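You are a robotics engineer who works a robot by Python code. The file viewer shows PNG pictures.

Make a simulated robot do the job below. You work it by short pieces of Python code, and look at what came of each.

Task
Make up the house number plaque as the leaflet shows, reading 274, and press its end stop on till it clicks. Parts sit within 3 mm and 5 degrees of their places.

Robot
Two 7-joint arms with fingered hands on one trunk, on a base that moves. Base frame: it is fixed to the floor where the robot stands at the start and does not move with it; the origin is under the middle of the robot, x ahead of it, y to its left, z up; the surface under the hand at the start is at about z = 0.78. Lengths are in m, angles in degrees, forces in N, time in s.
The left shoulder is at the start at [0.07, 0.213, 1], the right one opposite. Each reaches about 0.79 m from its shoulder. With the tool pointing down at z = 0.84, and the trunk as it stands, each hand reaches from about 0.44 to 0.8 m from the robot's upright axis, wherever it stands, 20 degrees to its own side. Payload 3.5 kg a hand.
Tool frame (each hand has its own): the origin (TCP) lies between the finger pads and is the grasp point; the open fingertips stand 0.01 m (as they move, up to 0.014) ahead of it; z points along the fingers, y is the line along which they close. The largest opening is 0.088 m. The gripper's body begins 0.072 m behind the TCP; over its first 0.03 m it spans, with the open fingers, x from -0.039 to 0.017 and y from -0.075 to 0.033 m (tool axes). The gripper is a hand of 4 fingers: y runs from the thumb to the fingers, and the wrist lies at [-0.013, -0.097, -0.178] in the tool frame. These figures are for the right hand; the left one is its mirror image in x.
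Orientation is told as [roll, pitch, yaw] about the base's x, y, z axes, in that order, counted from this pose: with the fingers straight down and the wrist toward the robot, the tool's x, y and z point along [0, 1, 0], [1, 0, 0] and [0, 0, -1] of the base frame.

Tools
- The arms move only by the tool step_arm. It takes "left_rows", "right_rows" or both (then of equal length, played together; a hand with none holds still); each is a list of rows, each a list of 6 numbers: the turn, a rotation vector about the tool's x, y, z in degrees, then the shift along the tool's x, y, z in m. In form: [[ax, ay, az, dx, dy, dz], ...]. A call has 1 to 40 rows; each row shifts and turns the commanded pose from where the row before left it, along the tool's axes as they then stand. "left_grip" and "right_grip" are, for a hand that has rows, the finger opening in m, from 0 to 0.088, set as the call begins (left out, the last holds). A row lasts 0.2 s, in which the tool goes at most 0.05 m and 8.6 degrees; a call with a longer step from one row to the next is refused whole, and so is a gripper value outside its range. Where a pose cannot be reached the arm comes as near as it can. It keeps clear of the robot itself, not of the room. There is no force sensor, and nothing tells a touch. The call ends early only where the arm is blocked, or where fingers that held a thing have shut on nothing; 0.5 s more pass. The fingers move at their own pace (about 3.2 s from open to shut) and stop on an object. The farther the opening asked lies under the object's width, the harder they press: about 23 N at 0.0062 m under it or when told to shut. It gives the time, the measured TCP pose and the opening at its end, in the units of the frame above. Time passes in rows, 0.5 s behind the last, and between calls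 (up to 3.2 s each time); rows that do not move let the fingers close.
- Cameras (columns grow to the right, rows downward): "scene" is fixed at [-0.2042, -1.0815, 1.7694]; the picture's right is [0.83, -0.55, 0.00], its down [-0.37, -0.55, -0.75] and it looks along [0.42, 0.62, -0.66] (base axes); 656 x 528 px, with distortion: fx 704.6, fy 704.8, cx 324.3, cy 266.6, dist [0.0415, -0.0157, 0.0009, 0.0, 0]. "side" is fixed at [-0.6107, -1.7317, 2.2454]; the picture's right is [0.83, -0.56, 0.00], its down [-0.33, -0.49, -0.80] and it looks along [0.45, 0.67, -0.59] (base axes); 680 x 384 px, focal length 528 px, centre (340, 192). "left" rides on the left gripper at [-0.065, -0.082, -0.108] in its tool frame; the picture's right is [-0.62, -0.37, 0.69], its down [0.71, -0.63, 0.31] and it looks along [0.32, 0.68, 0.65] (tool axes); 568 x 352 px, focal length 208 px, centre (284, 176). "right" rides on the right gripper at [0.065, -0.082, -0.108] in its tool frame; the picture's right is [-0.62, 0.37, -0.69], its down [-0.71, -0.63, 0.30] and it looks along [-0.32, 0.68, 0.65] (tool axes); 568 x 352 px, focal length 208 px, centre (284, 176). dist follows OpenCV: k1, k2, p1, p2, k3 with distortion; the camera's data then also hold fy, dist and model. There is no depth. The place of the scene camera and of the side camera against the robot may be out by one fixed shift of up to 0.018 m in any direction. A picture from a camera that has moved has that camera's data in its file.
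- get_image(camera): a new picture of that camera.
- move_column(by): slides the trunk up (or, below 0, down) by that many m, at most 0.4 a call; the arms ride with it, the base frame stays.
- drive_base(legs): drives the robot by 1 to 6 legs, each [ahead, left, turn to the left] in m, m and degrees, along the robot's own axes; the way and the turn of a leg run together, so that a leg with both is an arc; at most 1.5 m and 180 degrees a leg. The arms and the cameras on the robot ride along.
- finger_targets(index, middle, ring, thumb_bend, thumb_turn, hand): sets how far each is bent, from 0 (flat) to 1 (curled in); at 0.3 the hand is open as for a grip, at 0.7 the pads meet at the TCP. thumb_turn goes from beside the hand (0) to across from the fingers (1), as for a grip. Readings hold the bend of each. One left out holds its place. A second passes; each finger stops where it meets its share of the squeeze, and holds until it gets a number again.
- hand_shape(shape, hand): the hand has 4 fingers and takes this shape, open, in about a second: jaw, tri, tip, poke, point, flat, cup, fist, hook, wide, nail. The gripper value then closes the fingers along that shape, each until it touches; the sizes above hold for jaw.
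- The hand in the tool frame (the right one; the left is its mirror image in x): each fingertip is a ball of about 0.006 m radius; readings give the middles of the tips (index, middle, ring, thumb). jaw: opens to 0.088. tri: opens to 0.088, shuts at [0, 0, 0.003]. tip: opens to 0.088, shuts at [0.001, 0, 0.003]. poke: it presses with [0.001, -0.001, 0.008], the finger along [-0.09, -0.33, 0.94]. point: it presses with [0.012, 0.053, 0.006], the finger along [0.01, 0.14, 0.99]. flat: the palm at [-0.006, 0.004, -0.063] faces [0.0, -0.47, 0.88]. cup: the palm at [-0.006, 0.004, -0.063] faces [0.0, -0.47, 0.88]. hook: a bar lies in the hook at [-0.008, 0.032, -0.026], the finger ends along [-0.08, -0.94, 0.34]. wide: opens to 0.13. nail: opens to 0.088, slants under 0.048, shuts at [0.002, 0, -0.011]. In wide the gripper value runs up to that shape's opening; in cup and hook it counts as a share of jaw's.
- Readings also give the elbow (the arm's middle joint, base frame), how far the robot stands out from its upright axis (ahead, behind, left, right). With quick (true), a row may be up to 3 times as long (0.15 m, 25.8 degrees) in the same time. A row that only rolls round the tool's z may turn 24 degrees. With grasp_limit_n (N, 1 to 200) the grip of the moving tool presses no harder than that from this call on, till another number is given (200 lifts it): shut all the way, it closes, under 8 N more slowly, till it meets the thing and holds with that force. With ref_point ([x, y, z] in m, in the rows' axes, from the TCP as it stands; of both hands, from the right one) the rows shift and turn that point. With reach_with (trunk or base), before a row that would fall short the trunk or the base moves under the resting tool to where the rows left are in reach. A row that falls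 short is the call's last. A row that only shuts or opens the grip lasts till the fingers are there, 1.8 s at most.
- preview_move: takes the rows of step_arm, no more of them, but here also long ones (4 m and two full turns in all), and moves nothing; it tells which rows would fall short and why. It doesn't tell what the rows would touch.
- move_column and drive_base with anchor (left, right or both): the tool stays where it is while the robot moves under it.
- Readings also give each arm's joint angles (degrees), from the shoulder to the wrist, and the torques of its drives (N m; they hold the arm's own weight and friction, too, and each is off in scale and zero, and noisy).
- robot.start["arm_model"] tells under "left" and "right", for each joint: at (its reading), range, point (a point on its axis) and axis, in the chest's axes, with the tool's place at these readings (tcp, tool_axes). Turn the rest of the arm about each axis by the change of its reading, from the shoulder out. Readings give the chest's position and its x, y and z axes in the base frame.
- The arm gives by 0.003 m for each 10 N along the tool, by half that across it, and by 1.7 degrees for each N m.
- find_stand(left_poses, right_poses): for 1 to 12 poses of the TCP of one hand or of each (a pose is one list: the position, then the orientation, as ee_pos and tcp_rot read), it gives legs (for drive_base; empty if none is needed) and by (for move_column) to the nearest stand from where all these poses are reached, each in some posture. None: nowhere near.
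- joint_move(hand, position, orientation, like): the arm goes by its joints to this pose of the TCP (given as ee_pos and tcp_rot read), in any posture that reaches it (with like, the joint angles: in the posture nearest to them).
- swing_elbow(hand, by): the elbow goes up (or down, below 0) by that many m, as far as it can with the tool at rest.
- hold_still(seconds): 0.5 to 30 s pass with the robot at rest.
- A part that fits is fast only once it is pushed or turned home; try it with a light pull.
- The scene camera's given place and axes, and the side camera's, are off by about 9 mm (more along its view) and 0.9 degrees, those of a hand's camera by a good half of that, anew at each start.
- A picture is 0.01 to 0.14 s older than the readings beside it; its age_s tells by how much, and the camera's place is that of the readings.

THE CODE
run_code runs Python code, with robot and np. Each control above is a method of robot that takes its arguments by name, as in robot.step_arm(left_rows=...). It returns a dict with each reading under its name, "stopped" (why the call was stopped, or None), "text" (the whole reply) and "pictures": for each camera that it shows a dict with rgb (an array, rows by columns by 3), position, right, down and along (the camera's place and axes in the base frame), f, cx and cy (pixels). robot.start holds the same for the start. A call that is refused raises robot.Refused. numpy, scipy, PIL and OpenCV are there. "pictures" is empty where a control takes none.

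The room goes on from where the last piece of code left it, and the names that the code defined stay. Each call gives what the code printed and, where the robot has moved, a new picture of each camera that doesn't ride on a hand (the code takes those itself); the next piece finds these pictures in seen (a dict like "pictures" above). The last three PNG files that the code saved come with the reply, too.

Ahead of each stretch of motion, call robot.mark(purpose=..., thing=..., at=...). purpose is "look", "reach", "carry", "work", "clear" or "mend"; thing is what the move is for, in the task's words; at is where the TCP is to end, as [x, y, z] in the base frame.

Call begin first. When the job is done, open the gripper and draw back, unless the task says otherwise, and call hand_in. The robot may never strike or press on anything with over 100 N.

Request:
begin()

```text
The code runs in /workdir/runs/start0.
time: 0.0
left_ee_pos: [0.5239, 0.2038, 1.0182]
left_tcp_rot: [0.1, 0.2, 0.0]
left_opening: 0.0878
left_shape: jaw
left_bend: [0.3, 0.3, 0.3, 0.3, 0.97]
left_fingertips: [[-0.0046, 0.0488, 0.0018], [0.0097, 0.0499, 0.0031], [0.0233, 0.0498, 0.0004], [-0.0002, -0.0497, 0.0015]]
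left_joint angles: [166.3, 20.5, 25.4, 103.0, 36.4, -26.1, -16.2]
left_joint torques: [10.04, -1.67, 2.26, -5.1, -0.32, 0.46, 0.08]
left_elbow: [0.1628, 0.305, 1.267]
right_ee_pos: [0.5416, -0.1494, 1.1201]
right_tcp_rot: [0.0, 0.1, 0.1]
right_opening: 0.0875
right_shape: jaw
right_bend: [0.3, 0.3, 0.3, 0.3, 0.97]
right_fingertips: [[0.0046, 0.049, 0.002], [-0.0088, 0.0499, 0.0033], [-0.0233, 0.0495, 0.0], [-0.0009, -0.0502, 0.0007]]
right_joint angles: [162.7, 10.0, 34.8, 77.4, 49.3, -43.8, -23.9]
right_joint torques: [9.21, 0.53, 1.49, -5.77, -0.52, 0.36, 0.14]
right_elbow: [0.1801, -0.2488, 1.2718]
trunk travel left (down, up): [-0.563, 0.277]
robot x, y, heading: [0.0017, -0.0003, 0.2]
stands out: [0.605, 0.265, 0.375, 0.32]
chest position: [0.0029, -0.0004, 0.9991]
chest axes: [[1.0, 0.0, -0.0027], [0.0, 1.0, -0.0003], [0.0027, 0.0003, 1.0]]
at 0 s; pictures: scene, side
```

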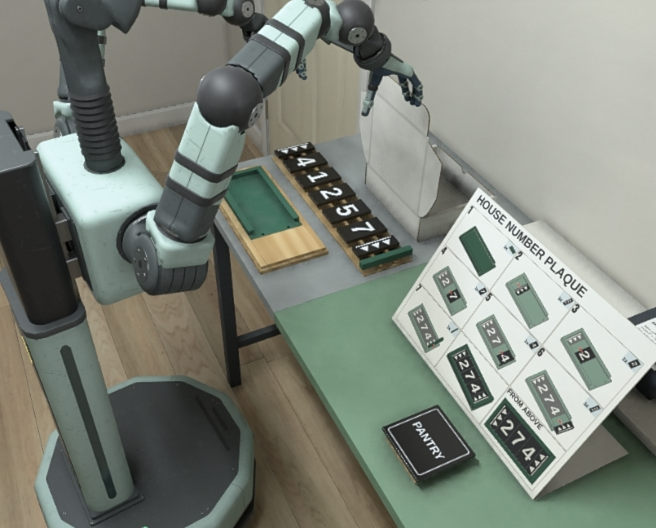

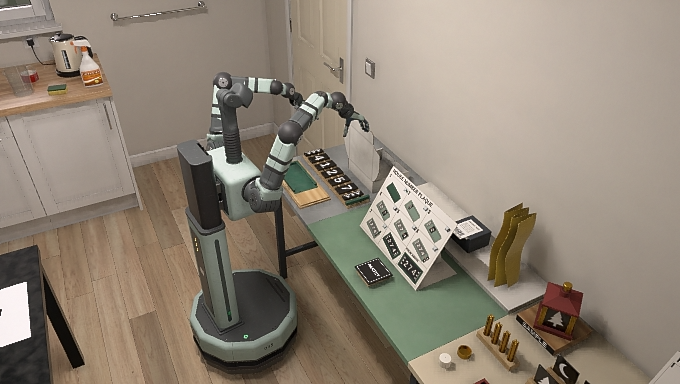

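```python
from PIL import Image
import cv2, json
print({k:v for k,v in robot.start.items() if k not in('pictures','text')})
P=robot.start['pictures']
print({k:{a:b for a,b in v.items() if a!='rgb'} for k,v in P.items()})
def crop(p,box,s,name):
    im=Image.fromarray(np.asarray(p['rgb']).astype(np.uint8)).crop(box)
    im=im.resize((int(im.width*s),int(im.height*s)),Image.LANCZOS); im.save(name)
crop(P['scene'],(380,170,656,510),4,'a.png')
crop(P['scene'],(200,120,440,300),5,'b.png')
L=robot.get_image(camera='left');R=robot.get_image(camera='right')
print(L.keys())
l=L['pictures']['left'];r=R['pictures']['right']
Image.fromarray(np.vstack([l['rgb'],r['rgb']])).resize((1136,1408),Image.LANCZOS).save('c.png')
```

```text
{'stopped': None, 'time': 0.0, 'left_ee_pos': [0.5239, 0.2038, 1.0182], 'left_tcp_rot': [0.1, 0.2, 0.0], 'left_opening': 0.0878, 'left_shape': 'jaw', 'left_bend': [0.3, 0.3, 0.3, 0.3, 0.97], 'left_fingertips': [[-0.0046, 0.0488, 0.0018], [0.0097, 0.0499, 0.0031], [0.0233, 0.0498, 0.0004], [-0.0002, -0.0497, 0.0015]], 'left_joint angles': [166.3, 20.5, 25.4, 103.0, 36.4, -26.1, -16.2], 'left_joint torques': [10.04, -1.67, 2.26, -5.1, -0.32, 0.46, 0.08], 'left_elbow': [0.1628, 0.305, 1.267], 'right_ee_pos': [0.5416, -0.1494, 1.1201], 'right_tcp_rot': [0.0, 0.1, 0.1], 'right_opening': 0.0875, 'right_shape': 'jaw', 'right_bend': [0.3, 0.3, 0.3, 0.3, 0.97], 'right_fingertips': [[0.0046, 0.049, 0.002], [-0.0088, 0.0499, 0.0033], [-0.0233, 0.0495, 0.0], [-0.0009, -0.0502, 0.0007]], 'right_joint angles': [162.7, 10.0, 34.8, 77.4, 49.3, -43.8, -23.9], 'right_joint torques': [9.21, 0.53, 1.49, -5.77, -0.52, 0.36, 0.14], 'right_elbow': [0.1801, -0.2488, 1.2718], 'trunk travel left (down, up)': [-0.563, 0.277], 'robot x, y, heading': [0.0017, -0.0003, 0.2], 'stands out':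 [0.605, 0.265, 0.375, 0.32], 'chest position': [0.0029, -0.0004, 0.9991], 'chest axes': [[1.0, 0.0, -0.0027], [0.0, 1.0, -0.0003], [0.0027, 0.0003, 1.0]], 'arm_model': {'left': {'at': [166.26, 20.51, 25.44, 103.04, 36.4, -26.09, -16.21], 'range': [[-66.0, 170.0], [-23.0, 147.0], [-147.0, 147.0], [2.0, 144.0], [-84.0, 84.0], [-115.0, 115.0], [-172.0, 172.0]], 'point': [[0.0673, 0.1451, 0.0004], [0.0673, 0.2126, 0.0004], [0.0868, 0.2436, 0.081], [0.1586, 0.3043, 0.2672], [0.3569, 0.2072, 0.2327], [0.4205, 0.216, 0.1995], [0.4538, 0.216, 0.1557]], 'axis': [[0.0, -1.0, -0.0003], [-0.972, -0.0001, 0.2349], [-0.22, -0.3502, -0.9105], [0.3433, 0.8459, -0.4083], [0.4203, 0.2504, 0.8722], [0.2221, -0.9603, 0.1687], [-0.6054, -0.0002, 0.7959]], 'slides': [False, False, False, False, False, False, False], 'tcp': [0.5182, 0.2035, 0.0221], 'tool_axes': [[0.0001, 1.0, 0.0003], [1.0, -0.0001, 0.0044], [0.0044, 0.0003, -1.0]]}, 'right': {'at': [162.65, 9.98, 34.84, 77.39, 49.33, -43.8, -23.86], 'range': [[-66.0, 170.0], [-23.0, 147.0], [-147.0, 147.0], [2.0, 144.0], [-84.0, 84.0], [-115.0, 115.0], [-172.0, 172.0]], 'point': [[0.0673, -0.1457, 0.0003], [0.0673, -0.2132, 0.0003], [0.0931, -0.2286, 0.0836], [0.1768, -0.2481, 0.2736], [0.3698, -0.1433, 0.3146], [0.4378, -0.1636, 0.3008], [0.4711, -0.1636, 0.257]], 'axis': [[0.0, -1.0, -0.0003], [0.9553, 0.0001, -0.2956], [0.2912, -0.1736, 0.9408], [-0.5036, 0.8083, 0.305], [-0.1065, 0.2922, -0.9504], [-0.322, -0.9145, -0.2451], [0.6053, 0.0002, -0.796]], 'slides': [False, False, False, False, False, False, False], 'tcp': [0.5355, -0.1509, 0.1234], 'tool_axes': [[0.0, 1.0, 0.0003], [1.0, 0.0, 0.0043], [0.0043, 0.0003, -1.0]]}}}
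{'scene': {'position': array([-0.2042, -1.0815,  1.7694]), 'right': array([ 0.8321, -0.5546,  0.    ]), 'down': array([-0.3662, -0.5493, -0.7511]), 'along': array([ 0.4166,  0.625 , -0.6602]), 'f': 704.6, 'cx': 324.3, 'cy': 266.6, 'fy': 704.8, 'dist': array([ 0.0415, -0.0157,  0.0009,  0.    ,  0.    ]), 'model': 'radial', 'age_s': 0.038}, 'right': {'position': array([ 0.4586, -0.0838,  1.2301]), 'right': array([ 0.3685, -0.6209,  0.6918]), 'down': array([-0.6305, -0.7138, -0.3048]), 'along': array([ 0.6831, -0.3239, -0.6546]), 'f': 208.0, 'cx': 284.0, 'cy': 176.0, 'age_s': 0.034}, 'left': {'position': array([0.4412, 0.139 , 1.128 ]), 'right': array([-0.369 , -0.6198, -0.6926]), 'down': array([-0.6303,  0.7145, -0.3037]), 'along': array([ 0.6831,  0.3244, -0.6543]), 'f': 208.0, 'cx': 284.0, 'cy': 176.0, 'age_s': 0.043}, 'side': {'position': array([-0.6107, -1.7317,  2.2454]), 'right': array([ 0.8297, -0.5582,  0.    ]), 'down': array([-0.3313, -0.4925, -0.8048]), 'along': array([ 0.4492,  0.6678, -0.5935]), 'f': 527.5, 'cx': 340.0, 'cy': 192.0, 'age_s': 0.042}}
dict_keys(['stopped', 'text', 'taken', 'pictures'])
at 0 s; pictures: a.png, b.png, c.png
```

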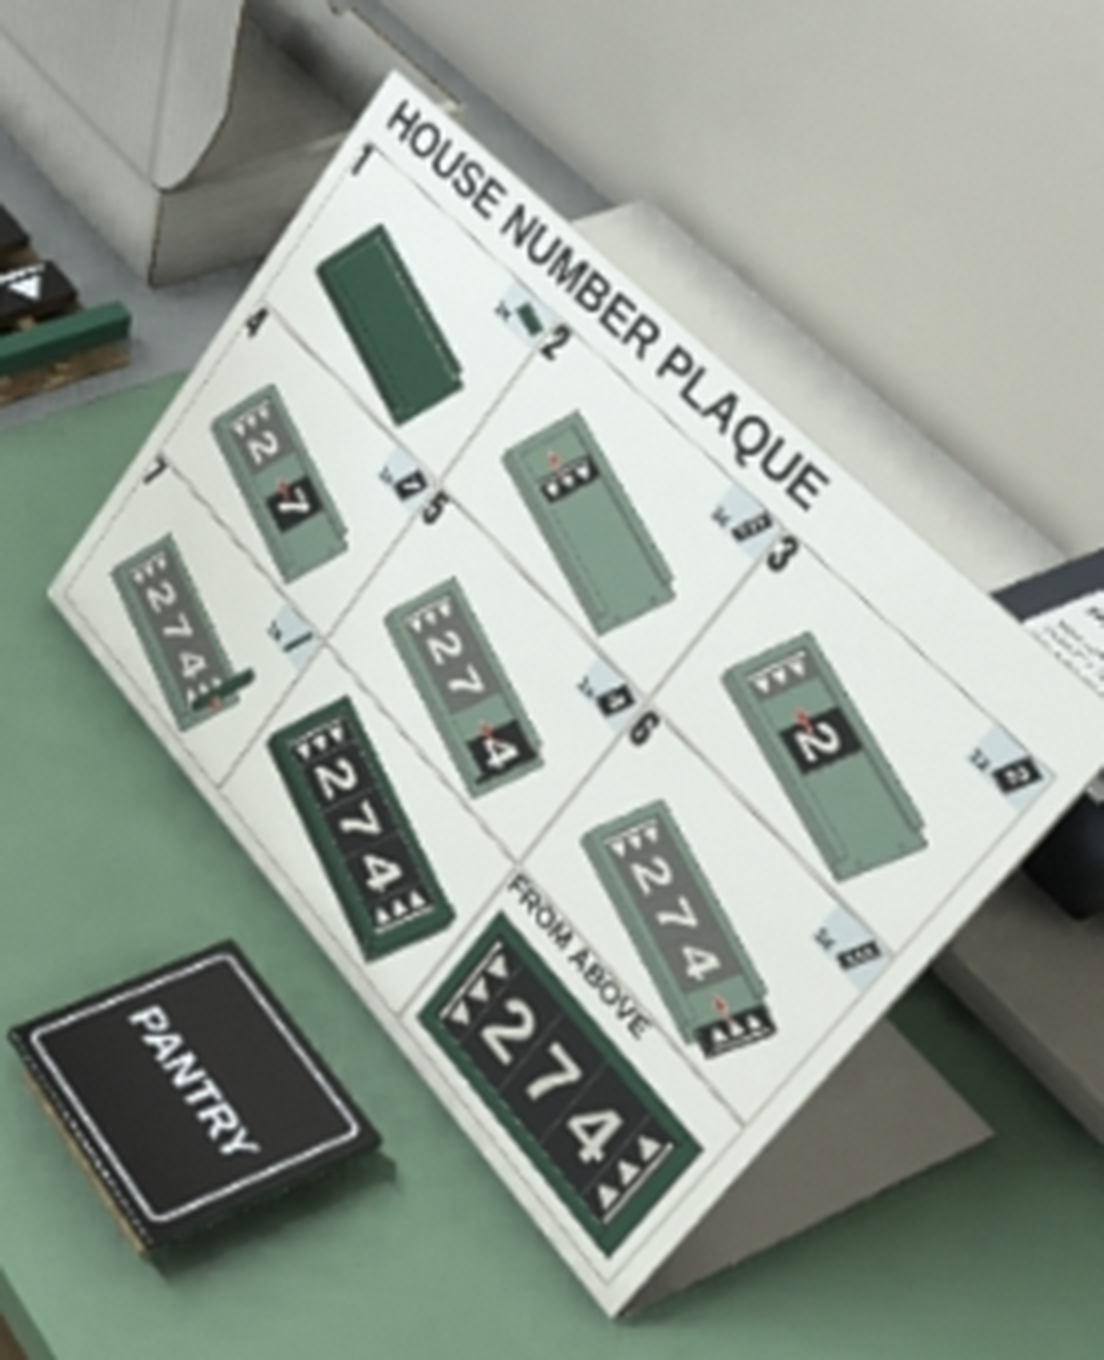

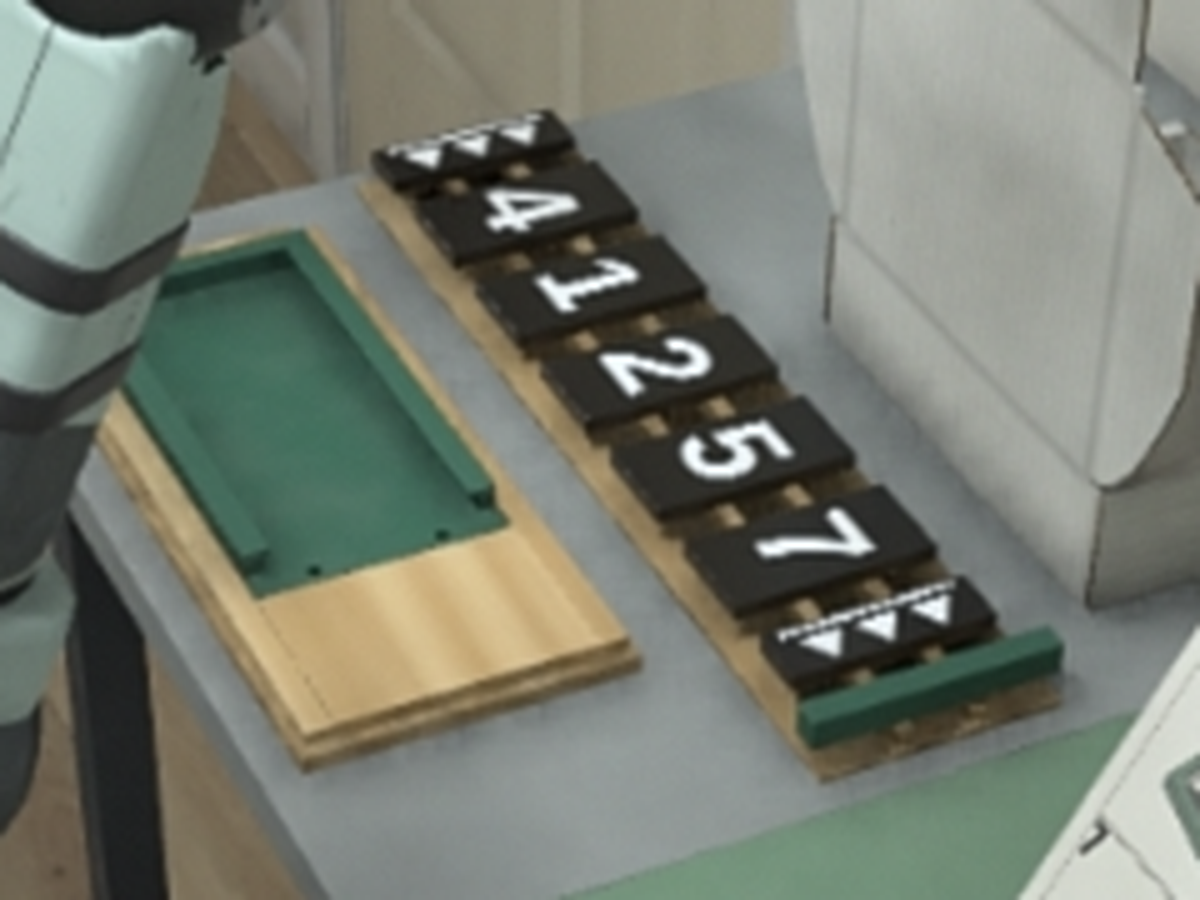

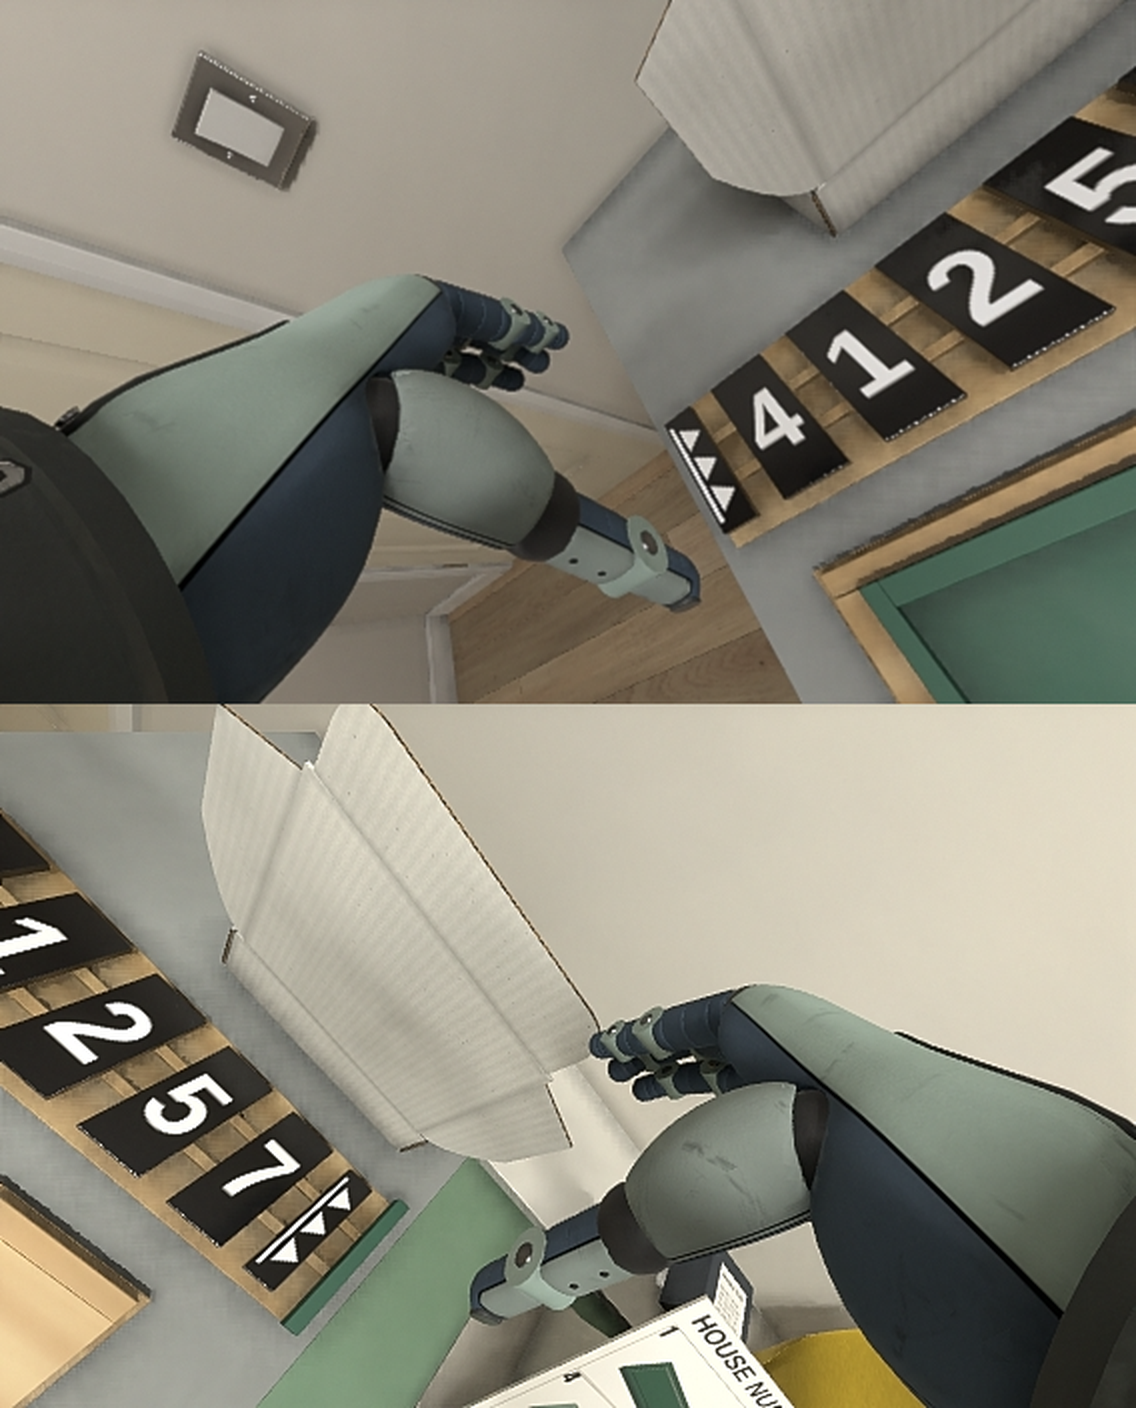

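```python
def grab(cam,n=1):
    ps=[robot.get_image(camera=cam)['pictures'][cam] for _ in range(n)]
    p=dict(ps[-1]); p['rgb']=np.mean([q['rgb'].astype(float) for q in ps],axis=0)
    return p
def proj(p,X):
    X=np.asarray(X,float); d=X-p['position']
    x=d@p['right']/(d@p['along']); y=d@p['down']/(d@p['along'])
    if 'dist' in p:
        k1,k2,p1,p2,k3=p['dist']; r2=x*x+y*y; k=1+k1*r2+k2*r2**2+k3*r2**3
        x,y=x*k+2*p1*x*y+p2*(r2+2*x*x), y*k+p1*(r2+2*y*y)+2*p2*x*y
    return np.stack([p['cx']+p['f']*x,p['cy']+p.get('fy',p['f'])*y],-1)
def ray(p,uv):
    u,v=uv; x=(u-p['cx'])/p['f']; y=(v-p['cy'])/p.get('fy',p['f'])
    if 'dist' in p:
        K=np.array([[p['f'],0,p['cx']],[0,p['fy'],p['cy']],[0,0,1]])
        x,y=cv2.undistortPoints(np.array([[[u,v]]],float),K,np.array(p['dist']))[0,0]
    d=p['along']+x*p['right']+y*p['down']; return d/np.linalg.norm(d)
def onz(p,uv,z):
    d=ray(p,uv); return p['position']+d*(z-p['position'][2])/d[2]
def tri(obs):
    A=np.zeros((3,3));b=np.zeros(3)
    for p,uv in obs:
        d=ray(p,uv);M=np.eye(3)-np.outer(d,d);A+=M;b+=M@p['position']
    X=np.linalg.solve(A,b); return X,[np.round(proj(p,X)-uv,1) for p,uv in obs]
def ortho(p,z,xr,yr,res=0.0005,grid=0.02,name=None):
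    xs=np.arange(xr[1],xr[0],-res); ys=np.arange(yr[1],yr[0],-res)
    Y,X=np.meshgrid(ys,xs); uv=proj(p,np.stack([X,Y,np.full_like(X,z)],-1)).astype(np.float32)
    im=cv2.remap(np.asarray(p['rgb'],np.float32),uv[...,0],uv[...,1],cv2.INTER_CUBIC)
    im=np.ascontiguousarray(np.clip(im,0,255).astype(np.uint8))
    if grid:
        ov=im.copy()
        for g in np.arange(np.ceil(xr[0]/grid)*grid,xr[1],grid):
            i=int(round((xr[1]-g)/res)); cv2.line(ov,(0,i),(im.shape[1],i),(255,255,0),1); cv2.putText(im,'%.2f'%g,(0,i-2),0,0.4,(255,0,0),1);cv2.putText(ov,'%.2f'%g,(0,i-2),0,0.4,(255,0,0),1)
        for g in np.arange(np.ceil(yr[0]/grid)*grid,yr[1],grid):
            j=int(round((yr[1]-g)/res)); cv2.line(ov,(j,0),(j,im.shape[0]),(255,255,0),1); cv2.putText(im,'%.2f'%g,(j+1,10),0,0.35,(255,0,0),1);cv2.putText(ov,'%.2f'%g,(j+1,10),0,0.35,(255,0,0),1)
        im=cv2.addWeighted(im,0.7,ov,0.3,0)
    if name: Image.fromarray(im).save(name)
    return im
def zoom(p,box,s,name=None,tick=10,gamma=1.0):
    a=np.asarray(p['rgb'],np.float32)
    x0,y0,x1,y1=box
    im=cv2.resize(a[y0:y1,x0:x1],None,fx=s,fy=s,interpolation=cv2.INTER_CUBIC)
    im=np.ascontiguousarray((255*(np.clip(im,0,255)/255)**gamma).astype(np.uint8))
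    if tick:
        for u in range((x0//tick+1)*tick,x1,tick):
            j=int((u-x0+.5)*s); cv2.line(im,(j,0),(j,6),(255,0,0),1); cv2.putText(im,str(u),(j-10,18),0,0.35,(255,0,0),1)
            for v in range((y0//tick+1)*tick,y1,tick):
                cv2.circle(im,(j,int((v-y0+.5)*s)),1,(255,0,0),-1)
        for v in range((y0//tick+1)*tick,y1,tick):
            i=int((v-y0+.5)*s); cv2.line(im,(0,i),(6,i),(255,0,0),1); cv2.putText(im,str(v),(8,i+4),0,0.35,(255,0,0),1)
    if name: Image.fromarray(im).save(name)
    return im
S0=grab('scene',12); L0=grab('left',6); R0=grab('right',6); D0=grab('side',6)
zoom(S0,(210,135,340,280),8,'a.png',gamma=0.8)
zoom(S0,(310,190,430,290),10,'b.png',gamma=0.7)
ims=[ortho(p,0.80,(0.3,0.7),(-0.25,0.35),0.0007,0.05) for p in (S0,L0,R0)]
Image.fromarray(np.vstack(ims)).save('c.png')
```

```text
at 0 s; pictures: a.png, b.png, c.png
```

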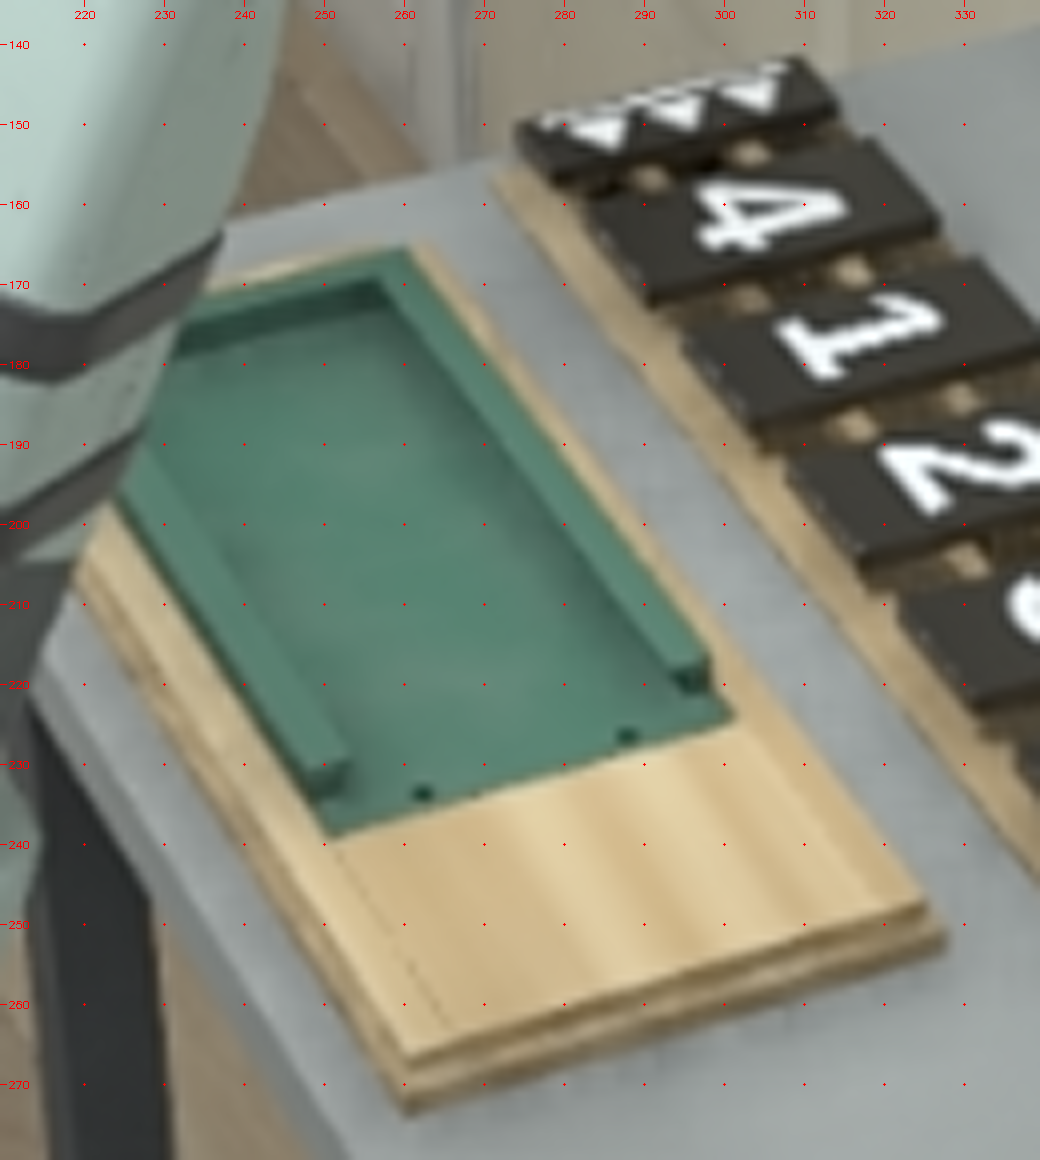

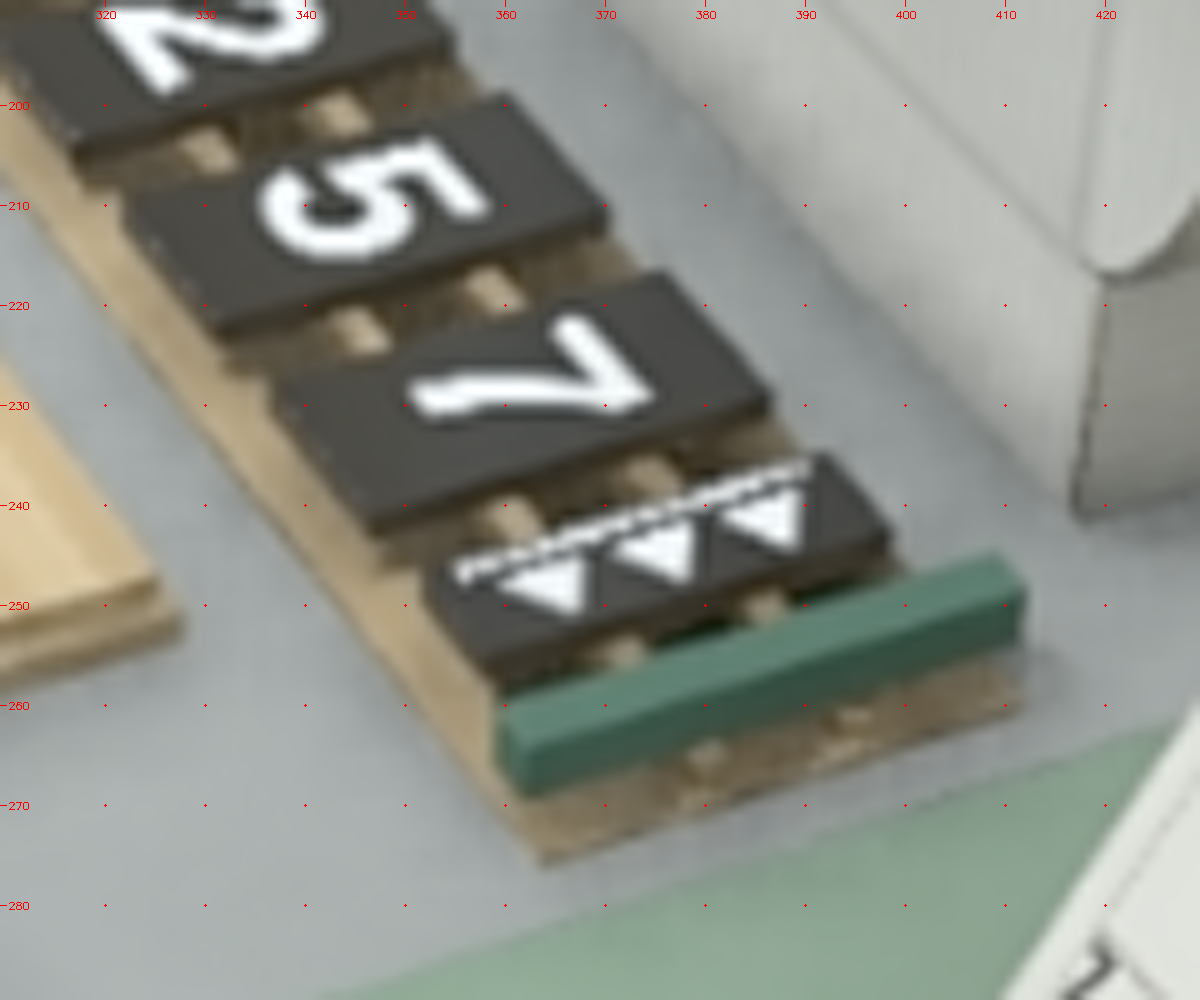

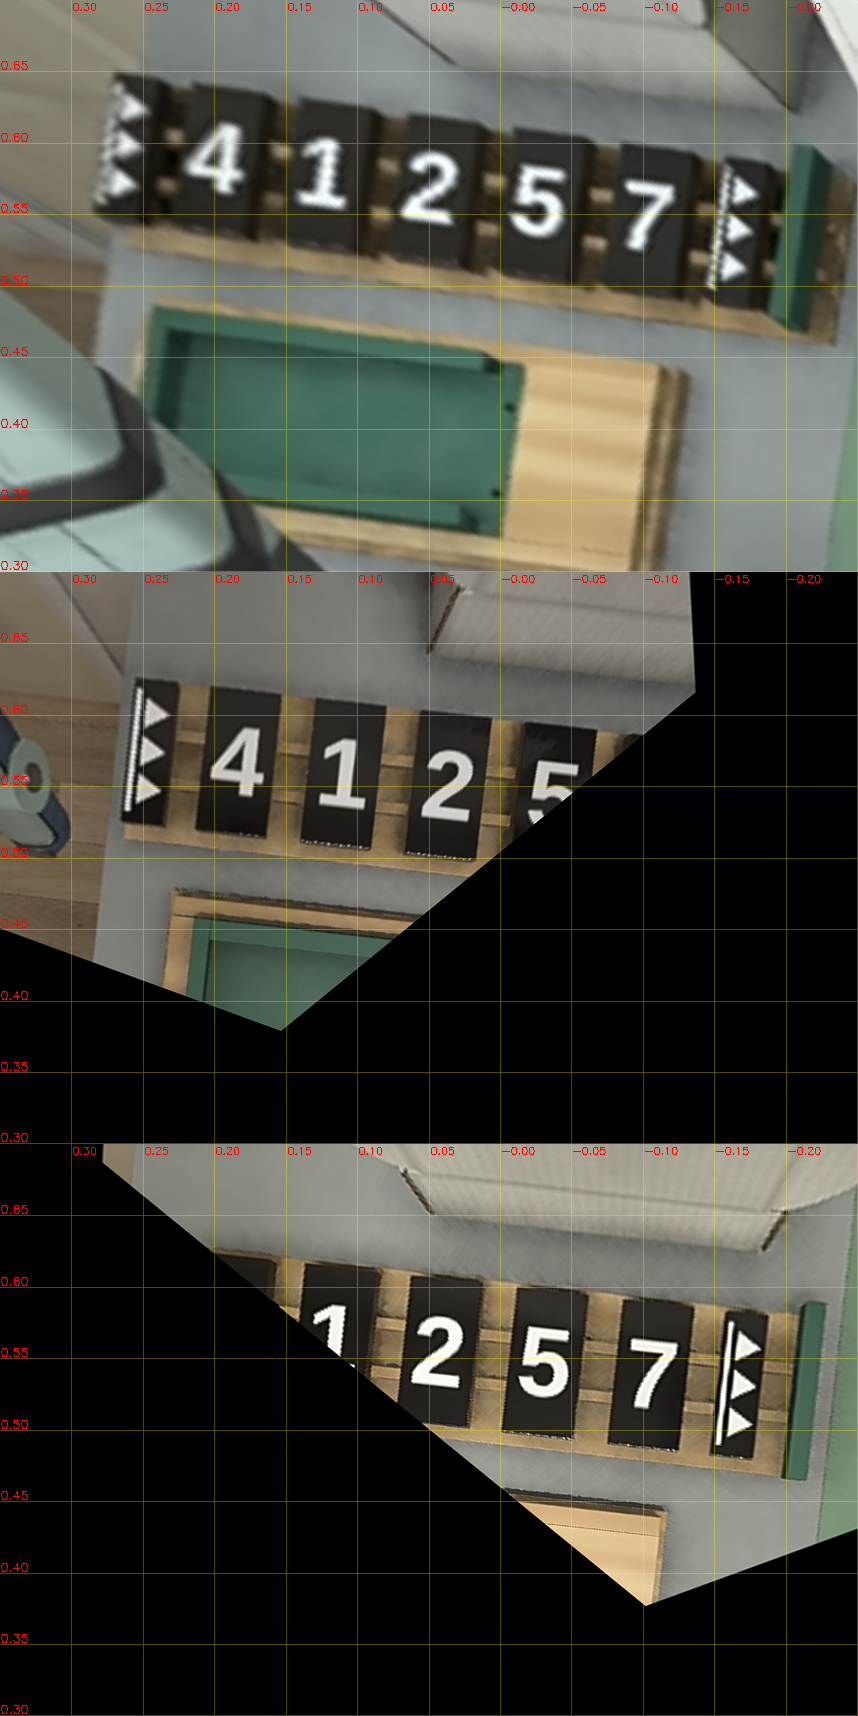

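```python
src=np.float32([[380+392/4,170+70/4],[380+48/4,170+595/4],[380+615/4,170+1318/4],[661,351]])
H=cv2.getPerspectiveTransform(src,np.float32([[0,0],[0,1100],[1500,1100],[1500,0]]))
im=cv2.warpPerspective(S0['rgb'].astype(np.float32),H,(1500,1100),flags=cv2.INTER_CUBIC)
Image.fromarray(np.clip(im,0,255).astype(np.uint8)).save('a.png')
zoom(L0,(320,40,568,352),4,'b.png',tick=20,gamma=0.7)
zoom(R0,(0,80,240,330),5,'c.png',tick=20,gamma=0.7)
```

```text
at 0 s; pictures: a.png, b.png, c.png
```

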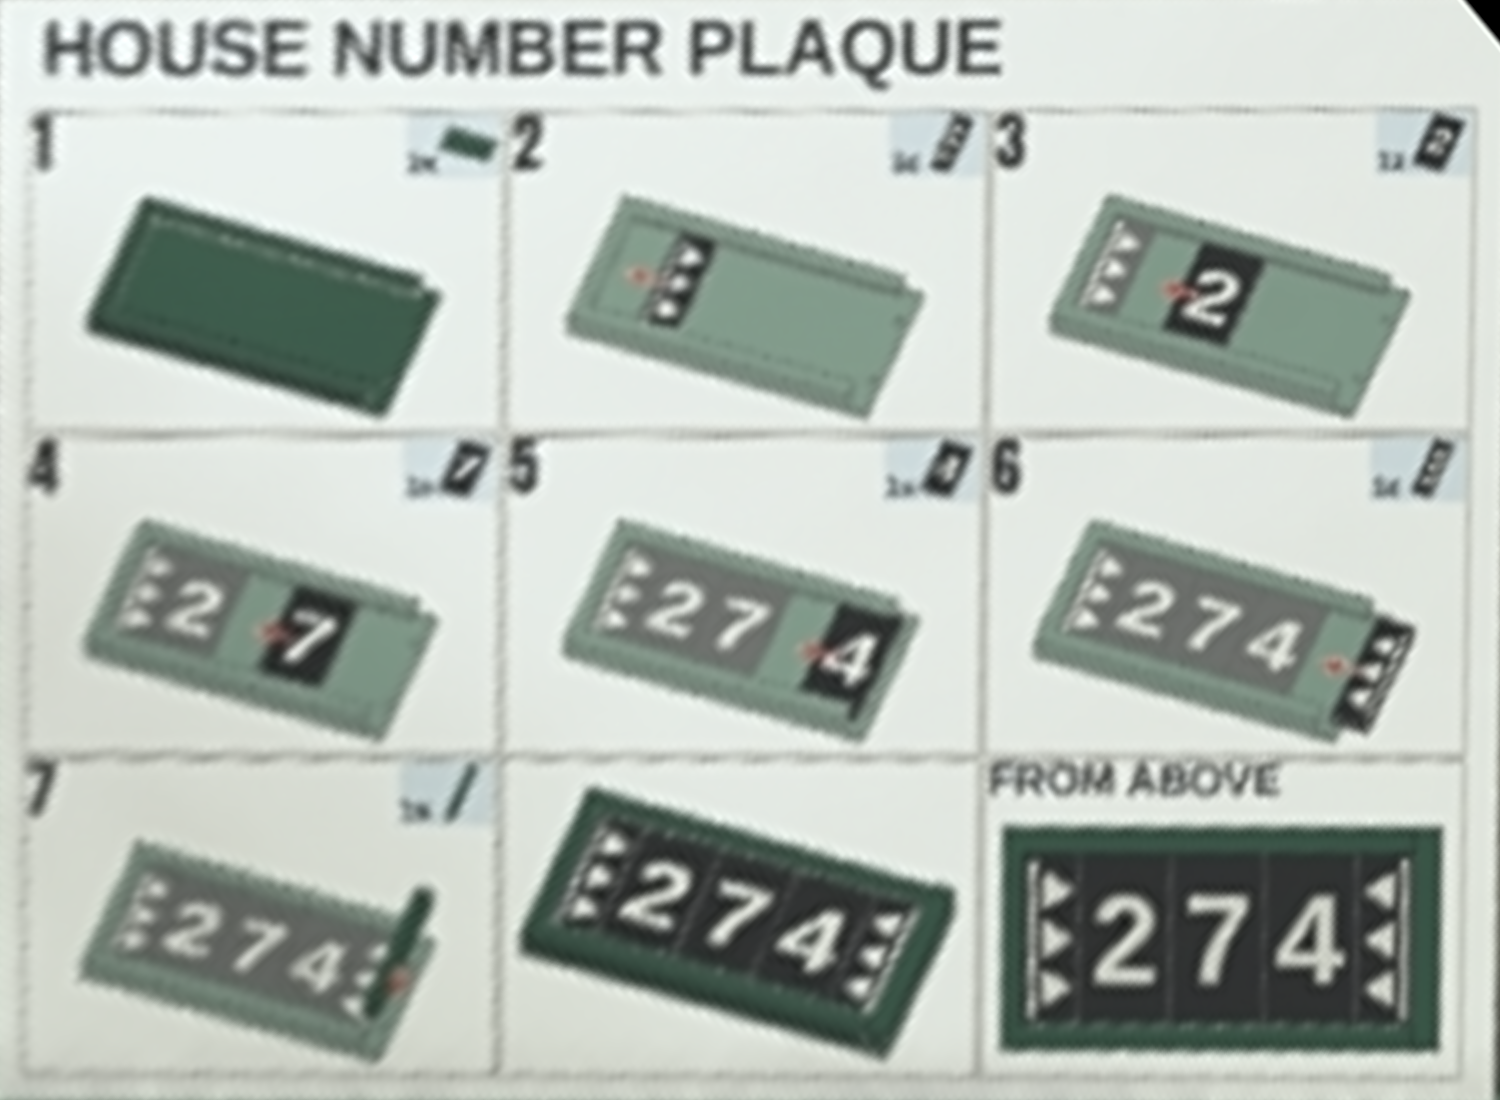

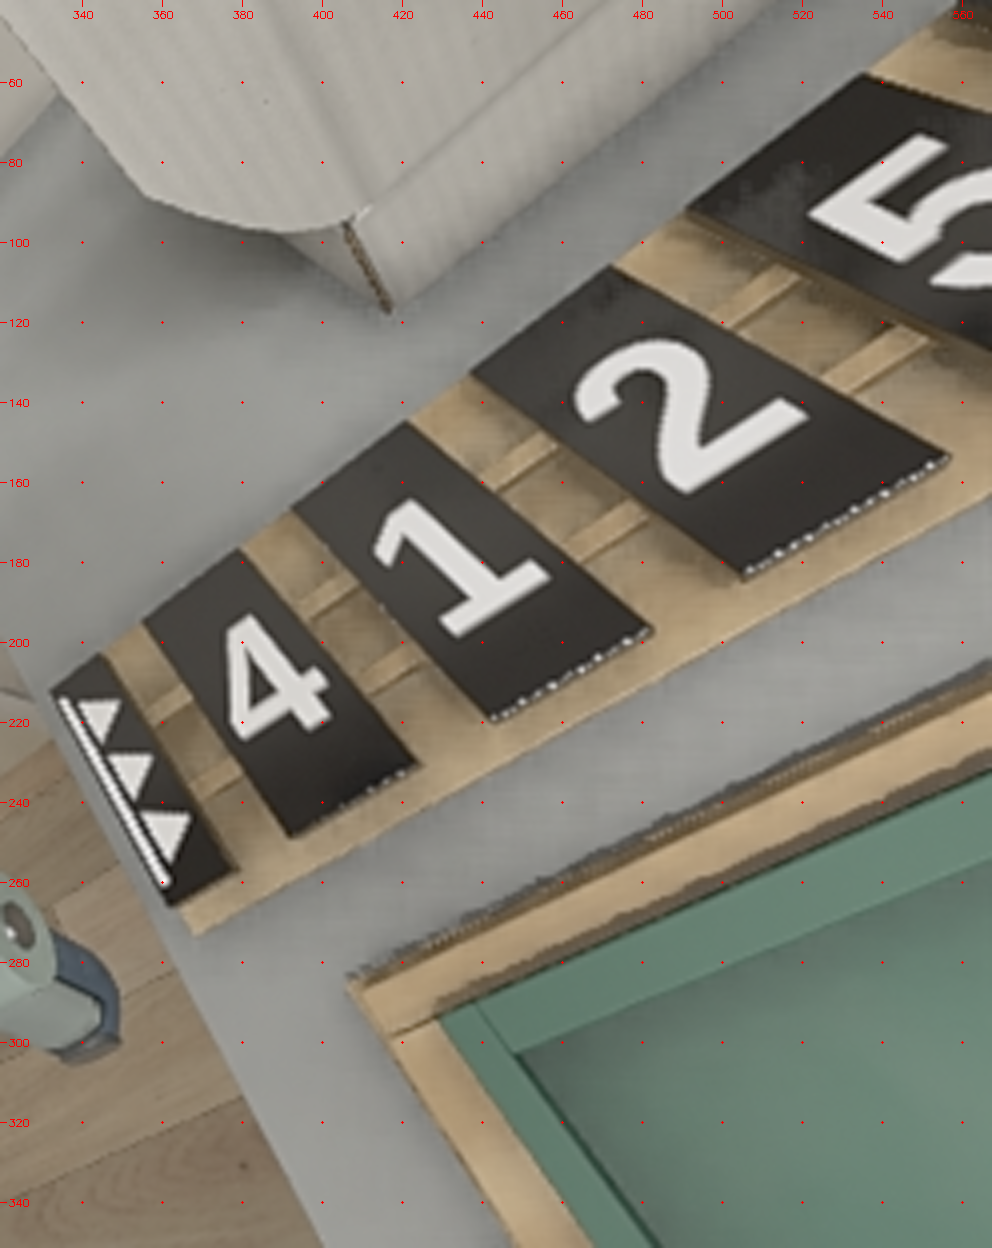

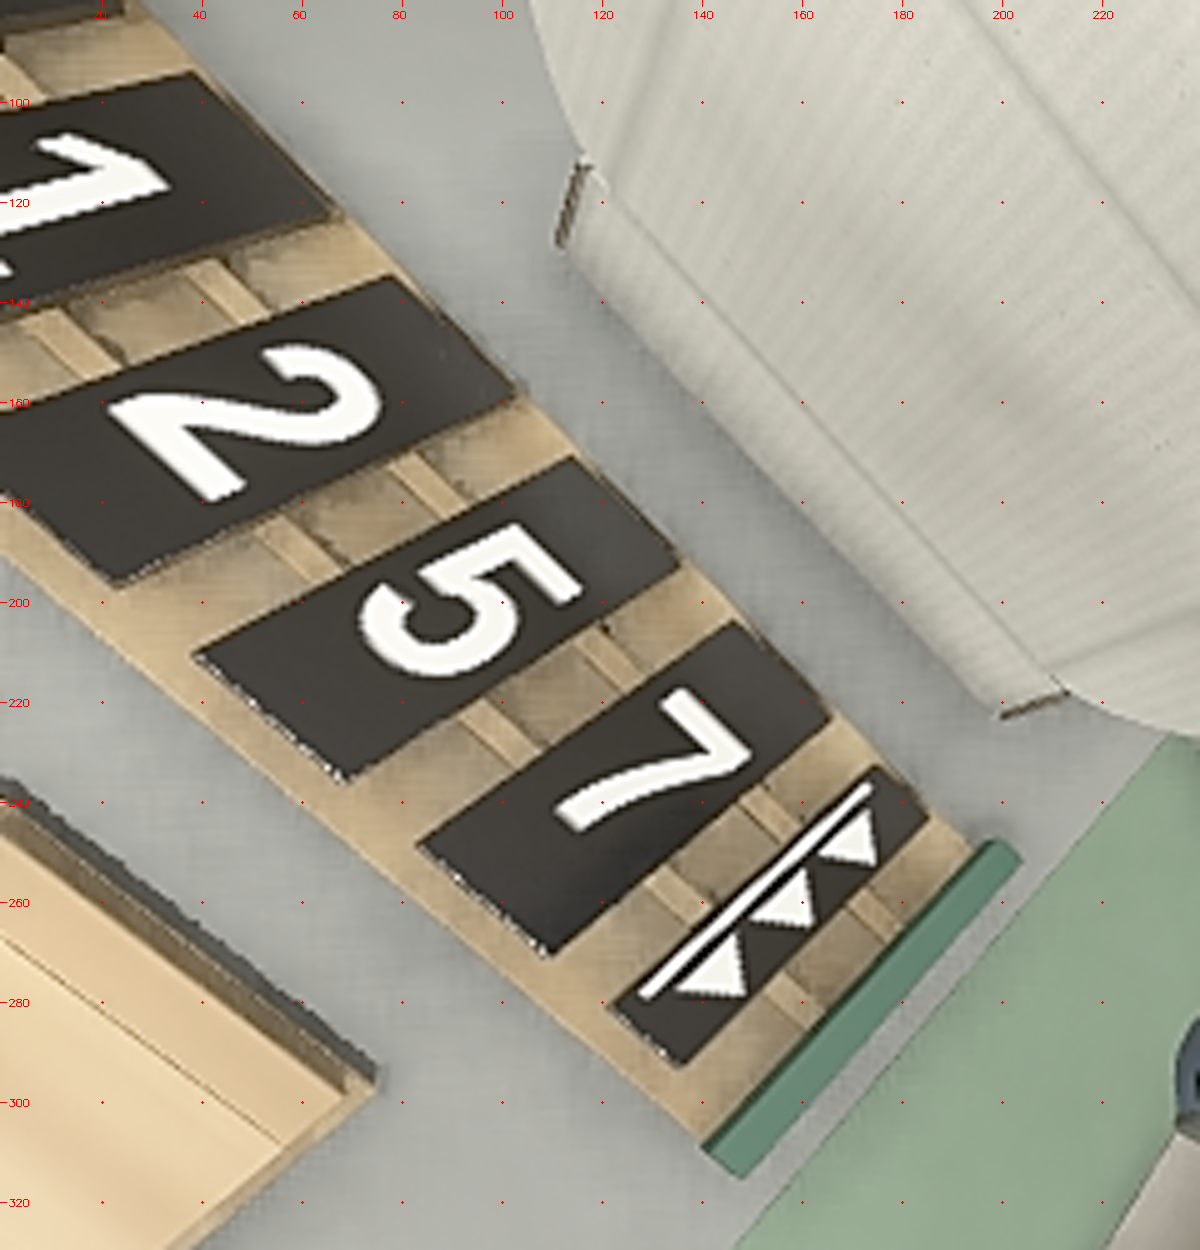

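```python
from scipy.spatial.transform import Rotation as Rot
from scipy.optimize import least_squares
R00=np.array([[0,1,0],[1,0,0],[0,0,-1.]]).T
def Rtool(rpy): return Rot.from_euler('xyz',rpy,degrees=True).as_matrix()@R00
def rpy_of(R): return Rot.from_matrix(R@R00.T).as_euler('xyz',degrees=True)
def px(o,s,pts): return [None if q is None else (o[0]+q[0]/s-.5,o[1]+q[1]/s-.5) for q in pts]
ob={}
def add(cam,name,o,s,pts):
    for i,q in enumerate(px(o,s,pts)):
        if q: ob.setdefault((name,i),[]).append((cam,q))
o=(320,40)
add('L','A',o,4,[(50,690),(103,653),(238,871),(170,908)]);add('L','4',o,4,[(143,622),(240,547),(420,763),(291,838)])
add('L','1',o,4,[(291,508),(407,420),(653,630),(492,722)]);add('L','2',o,4,[(469,372),(612,264),(950,457),(743,578)]);add('L','5',o,4,[(686,208),(862,72)])
o=(0,80)
add('R','1',o,5,[(195,71),(333,210)]);add('R','2',o,5,[(393,274),(516,395),(115,585)]);add('R','5',o,5,[(571,456),(681,564),(345,781),(195,655)])
add('R','7',o,5,[(734,621),(832,718),(549,958),(417,845)]);add('R','B',o,5,[(876,765),(930,817),(681,1067),(608,1005)]);add('R','E',o,5,[(998,838),(1022,859),(741,1179),(708,1153)])
o=(310,190)
add('S','5',o,10,[(507,92),(608,208),(222,326),(122,198)]);add('S','7',o,10,[(665,270),(772,393),(375,520),(268,385)]);add('S','B',o,10,[(828,452),(892,528),(485,658),(420,572)]);add('S','E',o,10,[(1000,552),(1026,588),(528,745),(500,707)])
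o=(210,135)
add('S','A',o,8,[(803,55),(840,100),(553,172),(515,122)]);add('S','4',o,8,[(873,138),(940,215),(650,293),(585,205)]);add('S','1',o,8,[(975,257),None,(755,422),(682,335)])
def adj(p,c):
    # c: shift (cam axes) and rotvec (cam axes)
    M=np.stack([p['right'],p['down'],p['along']],1); q=dict(p)
    q['position']=p['position']+M@c[:3]; M2=M@Rot.from_rotvec(c[3:6]).as_matrix()
    q['right'],q['down'],q['along']=M2.T; return q
cams={'L':L0,'R':R0,'S':S0}
keys=[k for k in ob if len(ob[k])>1]
X0=np.array([tri([(cams[c],q) for c,q in ob[k]])[0] for k in keys])
def res(v):
    C={c:adj(cams[c],v[6*i:6*i+6]) for i,c in enumerate('LRS')}; X=v[18:].reshape(-1,3); r=[]
    for k,x in zip(keys,X):
        for c,q in ob[k]: r+=list((proj(C[c],x)-q)/0.4)
    zs=np.array([x[2] for k,x in zip(keys,X) if k[0] in '41257']); r+=list((zs-zs.mean())/0.0003)
    sig=np.array([.003]*3+[.005]*3+[.003]*3+[.005]*3+[.01]*3+[.01]*3)
    return np.r_[r,v[:18]/sig]
s=least_squares(res,np.r_[np.zeros(18),X0.ravel()])
print(s.cost,np.round(s.x[:18].reshape(3,6),4))
for k,x in zip(keys,s.x[18:].reshape(-1,3)): print(k,np.round(x,4))
cal={c:s.x[6*i:6*i+6] for i,c in enumerate('LRS')}
ims=[ortho(adj(cams[c],cal[c]),0.80,(0.28,0.66),(-0.25,0.3),0.0006,0.02) for c in 'SLR']
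Image.fromarray(np.vstack(ims)).save('c.png')
```

```text
18.326169474692094 [[-0.0016 -0.0007  0.0006 -0.0024 -0.003   0.0028]
 [-0.0006  0.0019  0.0006 -0.0046 -0.0012 -0.0026]
 [-0.0074 -0.0055 -0.0013 -0.0081  0.0008 -0.0225]]
('A', 0) [0.6273 0.2566 0.8019]
('A', 1) [0.6221 0.2264 0.8029]
('A', 2) [0.5228 0.2371 0.8035]
('A', 3) [0.5264 0.2664 0.8047]
('4', 0) [0.6204 0.2044 0.8018]
('4', 1) [0.6148 0.1552 0.8019]
('4', 2) [0.5159 0.1663 0.8018]
('4', 3) [0.5215 0.2152 0.8019]
('1', 0) [0.6124 0.1314 0.8018]
('1', 1) [0.6071 0.082  0.8018]
('1', 2) [0.5076 0.0935 0.8018]
('1', 3) [0.513  0.1421 0.8018]
('2', 0) [0.604  0.0582 0.8019]
('2', 1) [0.5985 0.0088 0.8019]
('2', 2) [0.4994 0.0204 0.8017]
('5', 0) [ 0.5956 -0.0147  0.8018]
('5', 1) [ 0.5902 -0.064   0.8019]
('5', 2) [ 0.4908 -0.0528  0.8018]
('5', 3) [ 0.4961 -0.0045  0.8019]
('7', 0) [ 0.5869 -0.0892  0.8018]
('7', 1) [ 0.5818 -0.1371  0.8018]
('7', 2) [ 0.482  -0.1264  0.8018]
('7', 3) [ 0.4876 -0.0778  0.8019]
('B', 0) [ 0.5789 -0.1605  0.8019]
('B', 1) [ 0.576  -0.1886  0.8018]
('B', 2) [ 0.4767 -0.1775  0.8015]
('B', 3) [ 0.48   -0.1481  0.8026]
('E', 0) [ 0.5838 -0.2133  0.8086]
('E', 1) [ 0.5825 -0.2258  0.8087]
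('E', 2) [ 0.4617 -0.2123  0.8101]
('E', 3) [ 0.4631 -0.1993  0.81  ]
at 0 s; pictures: c.png
```

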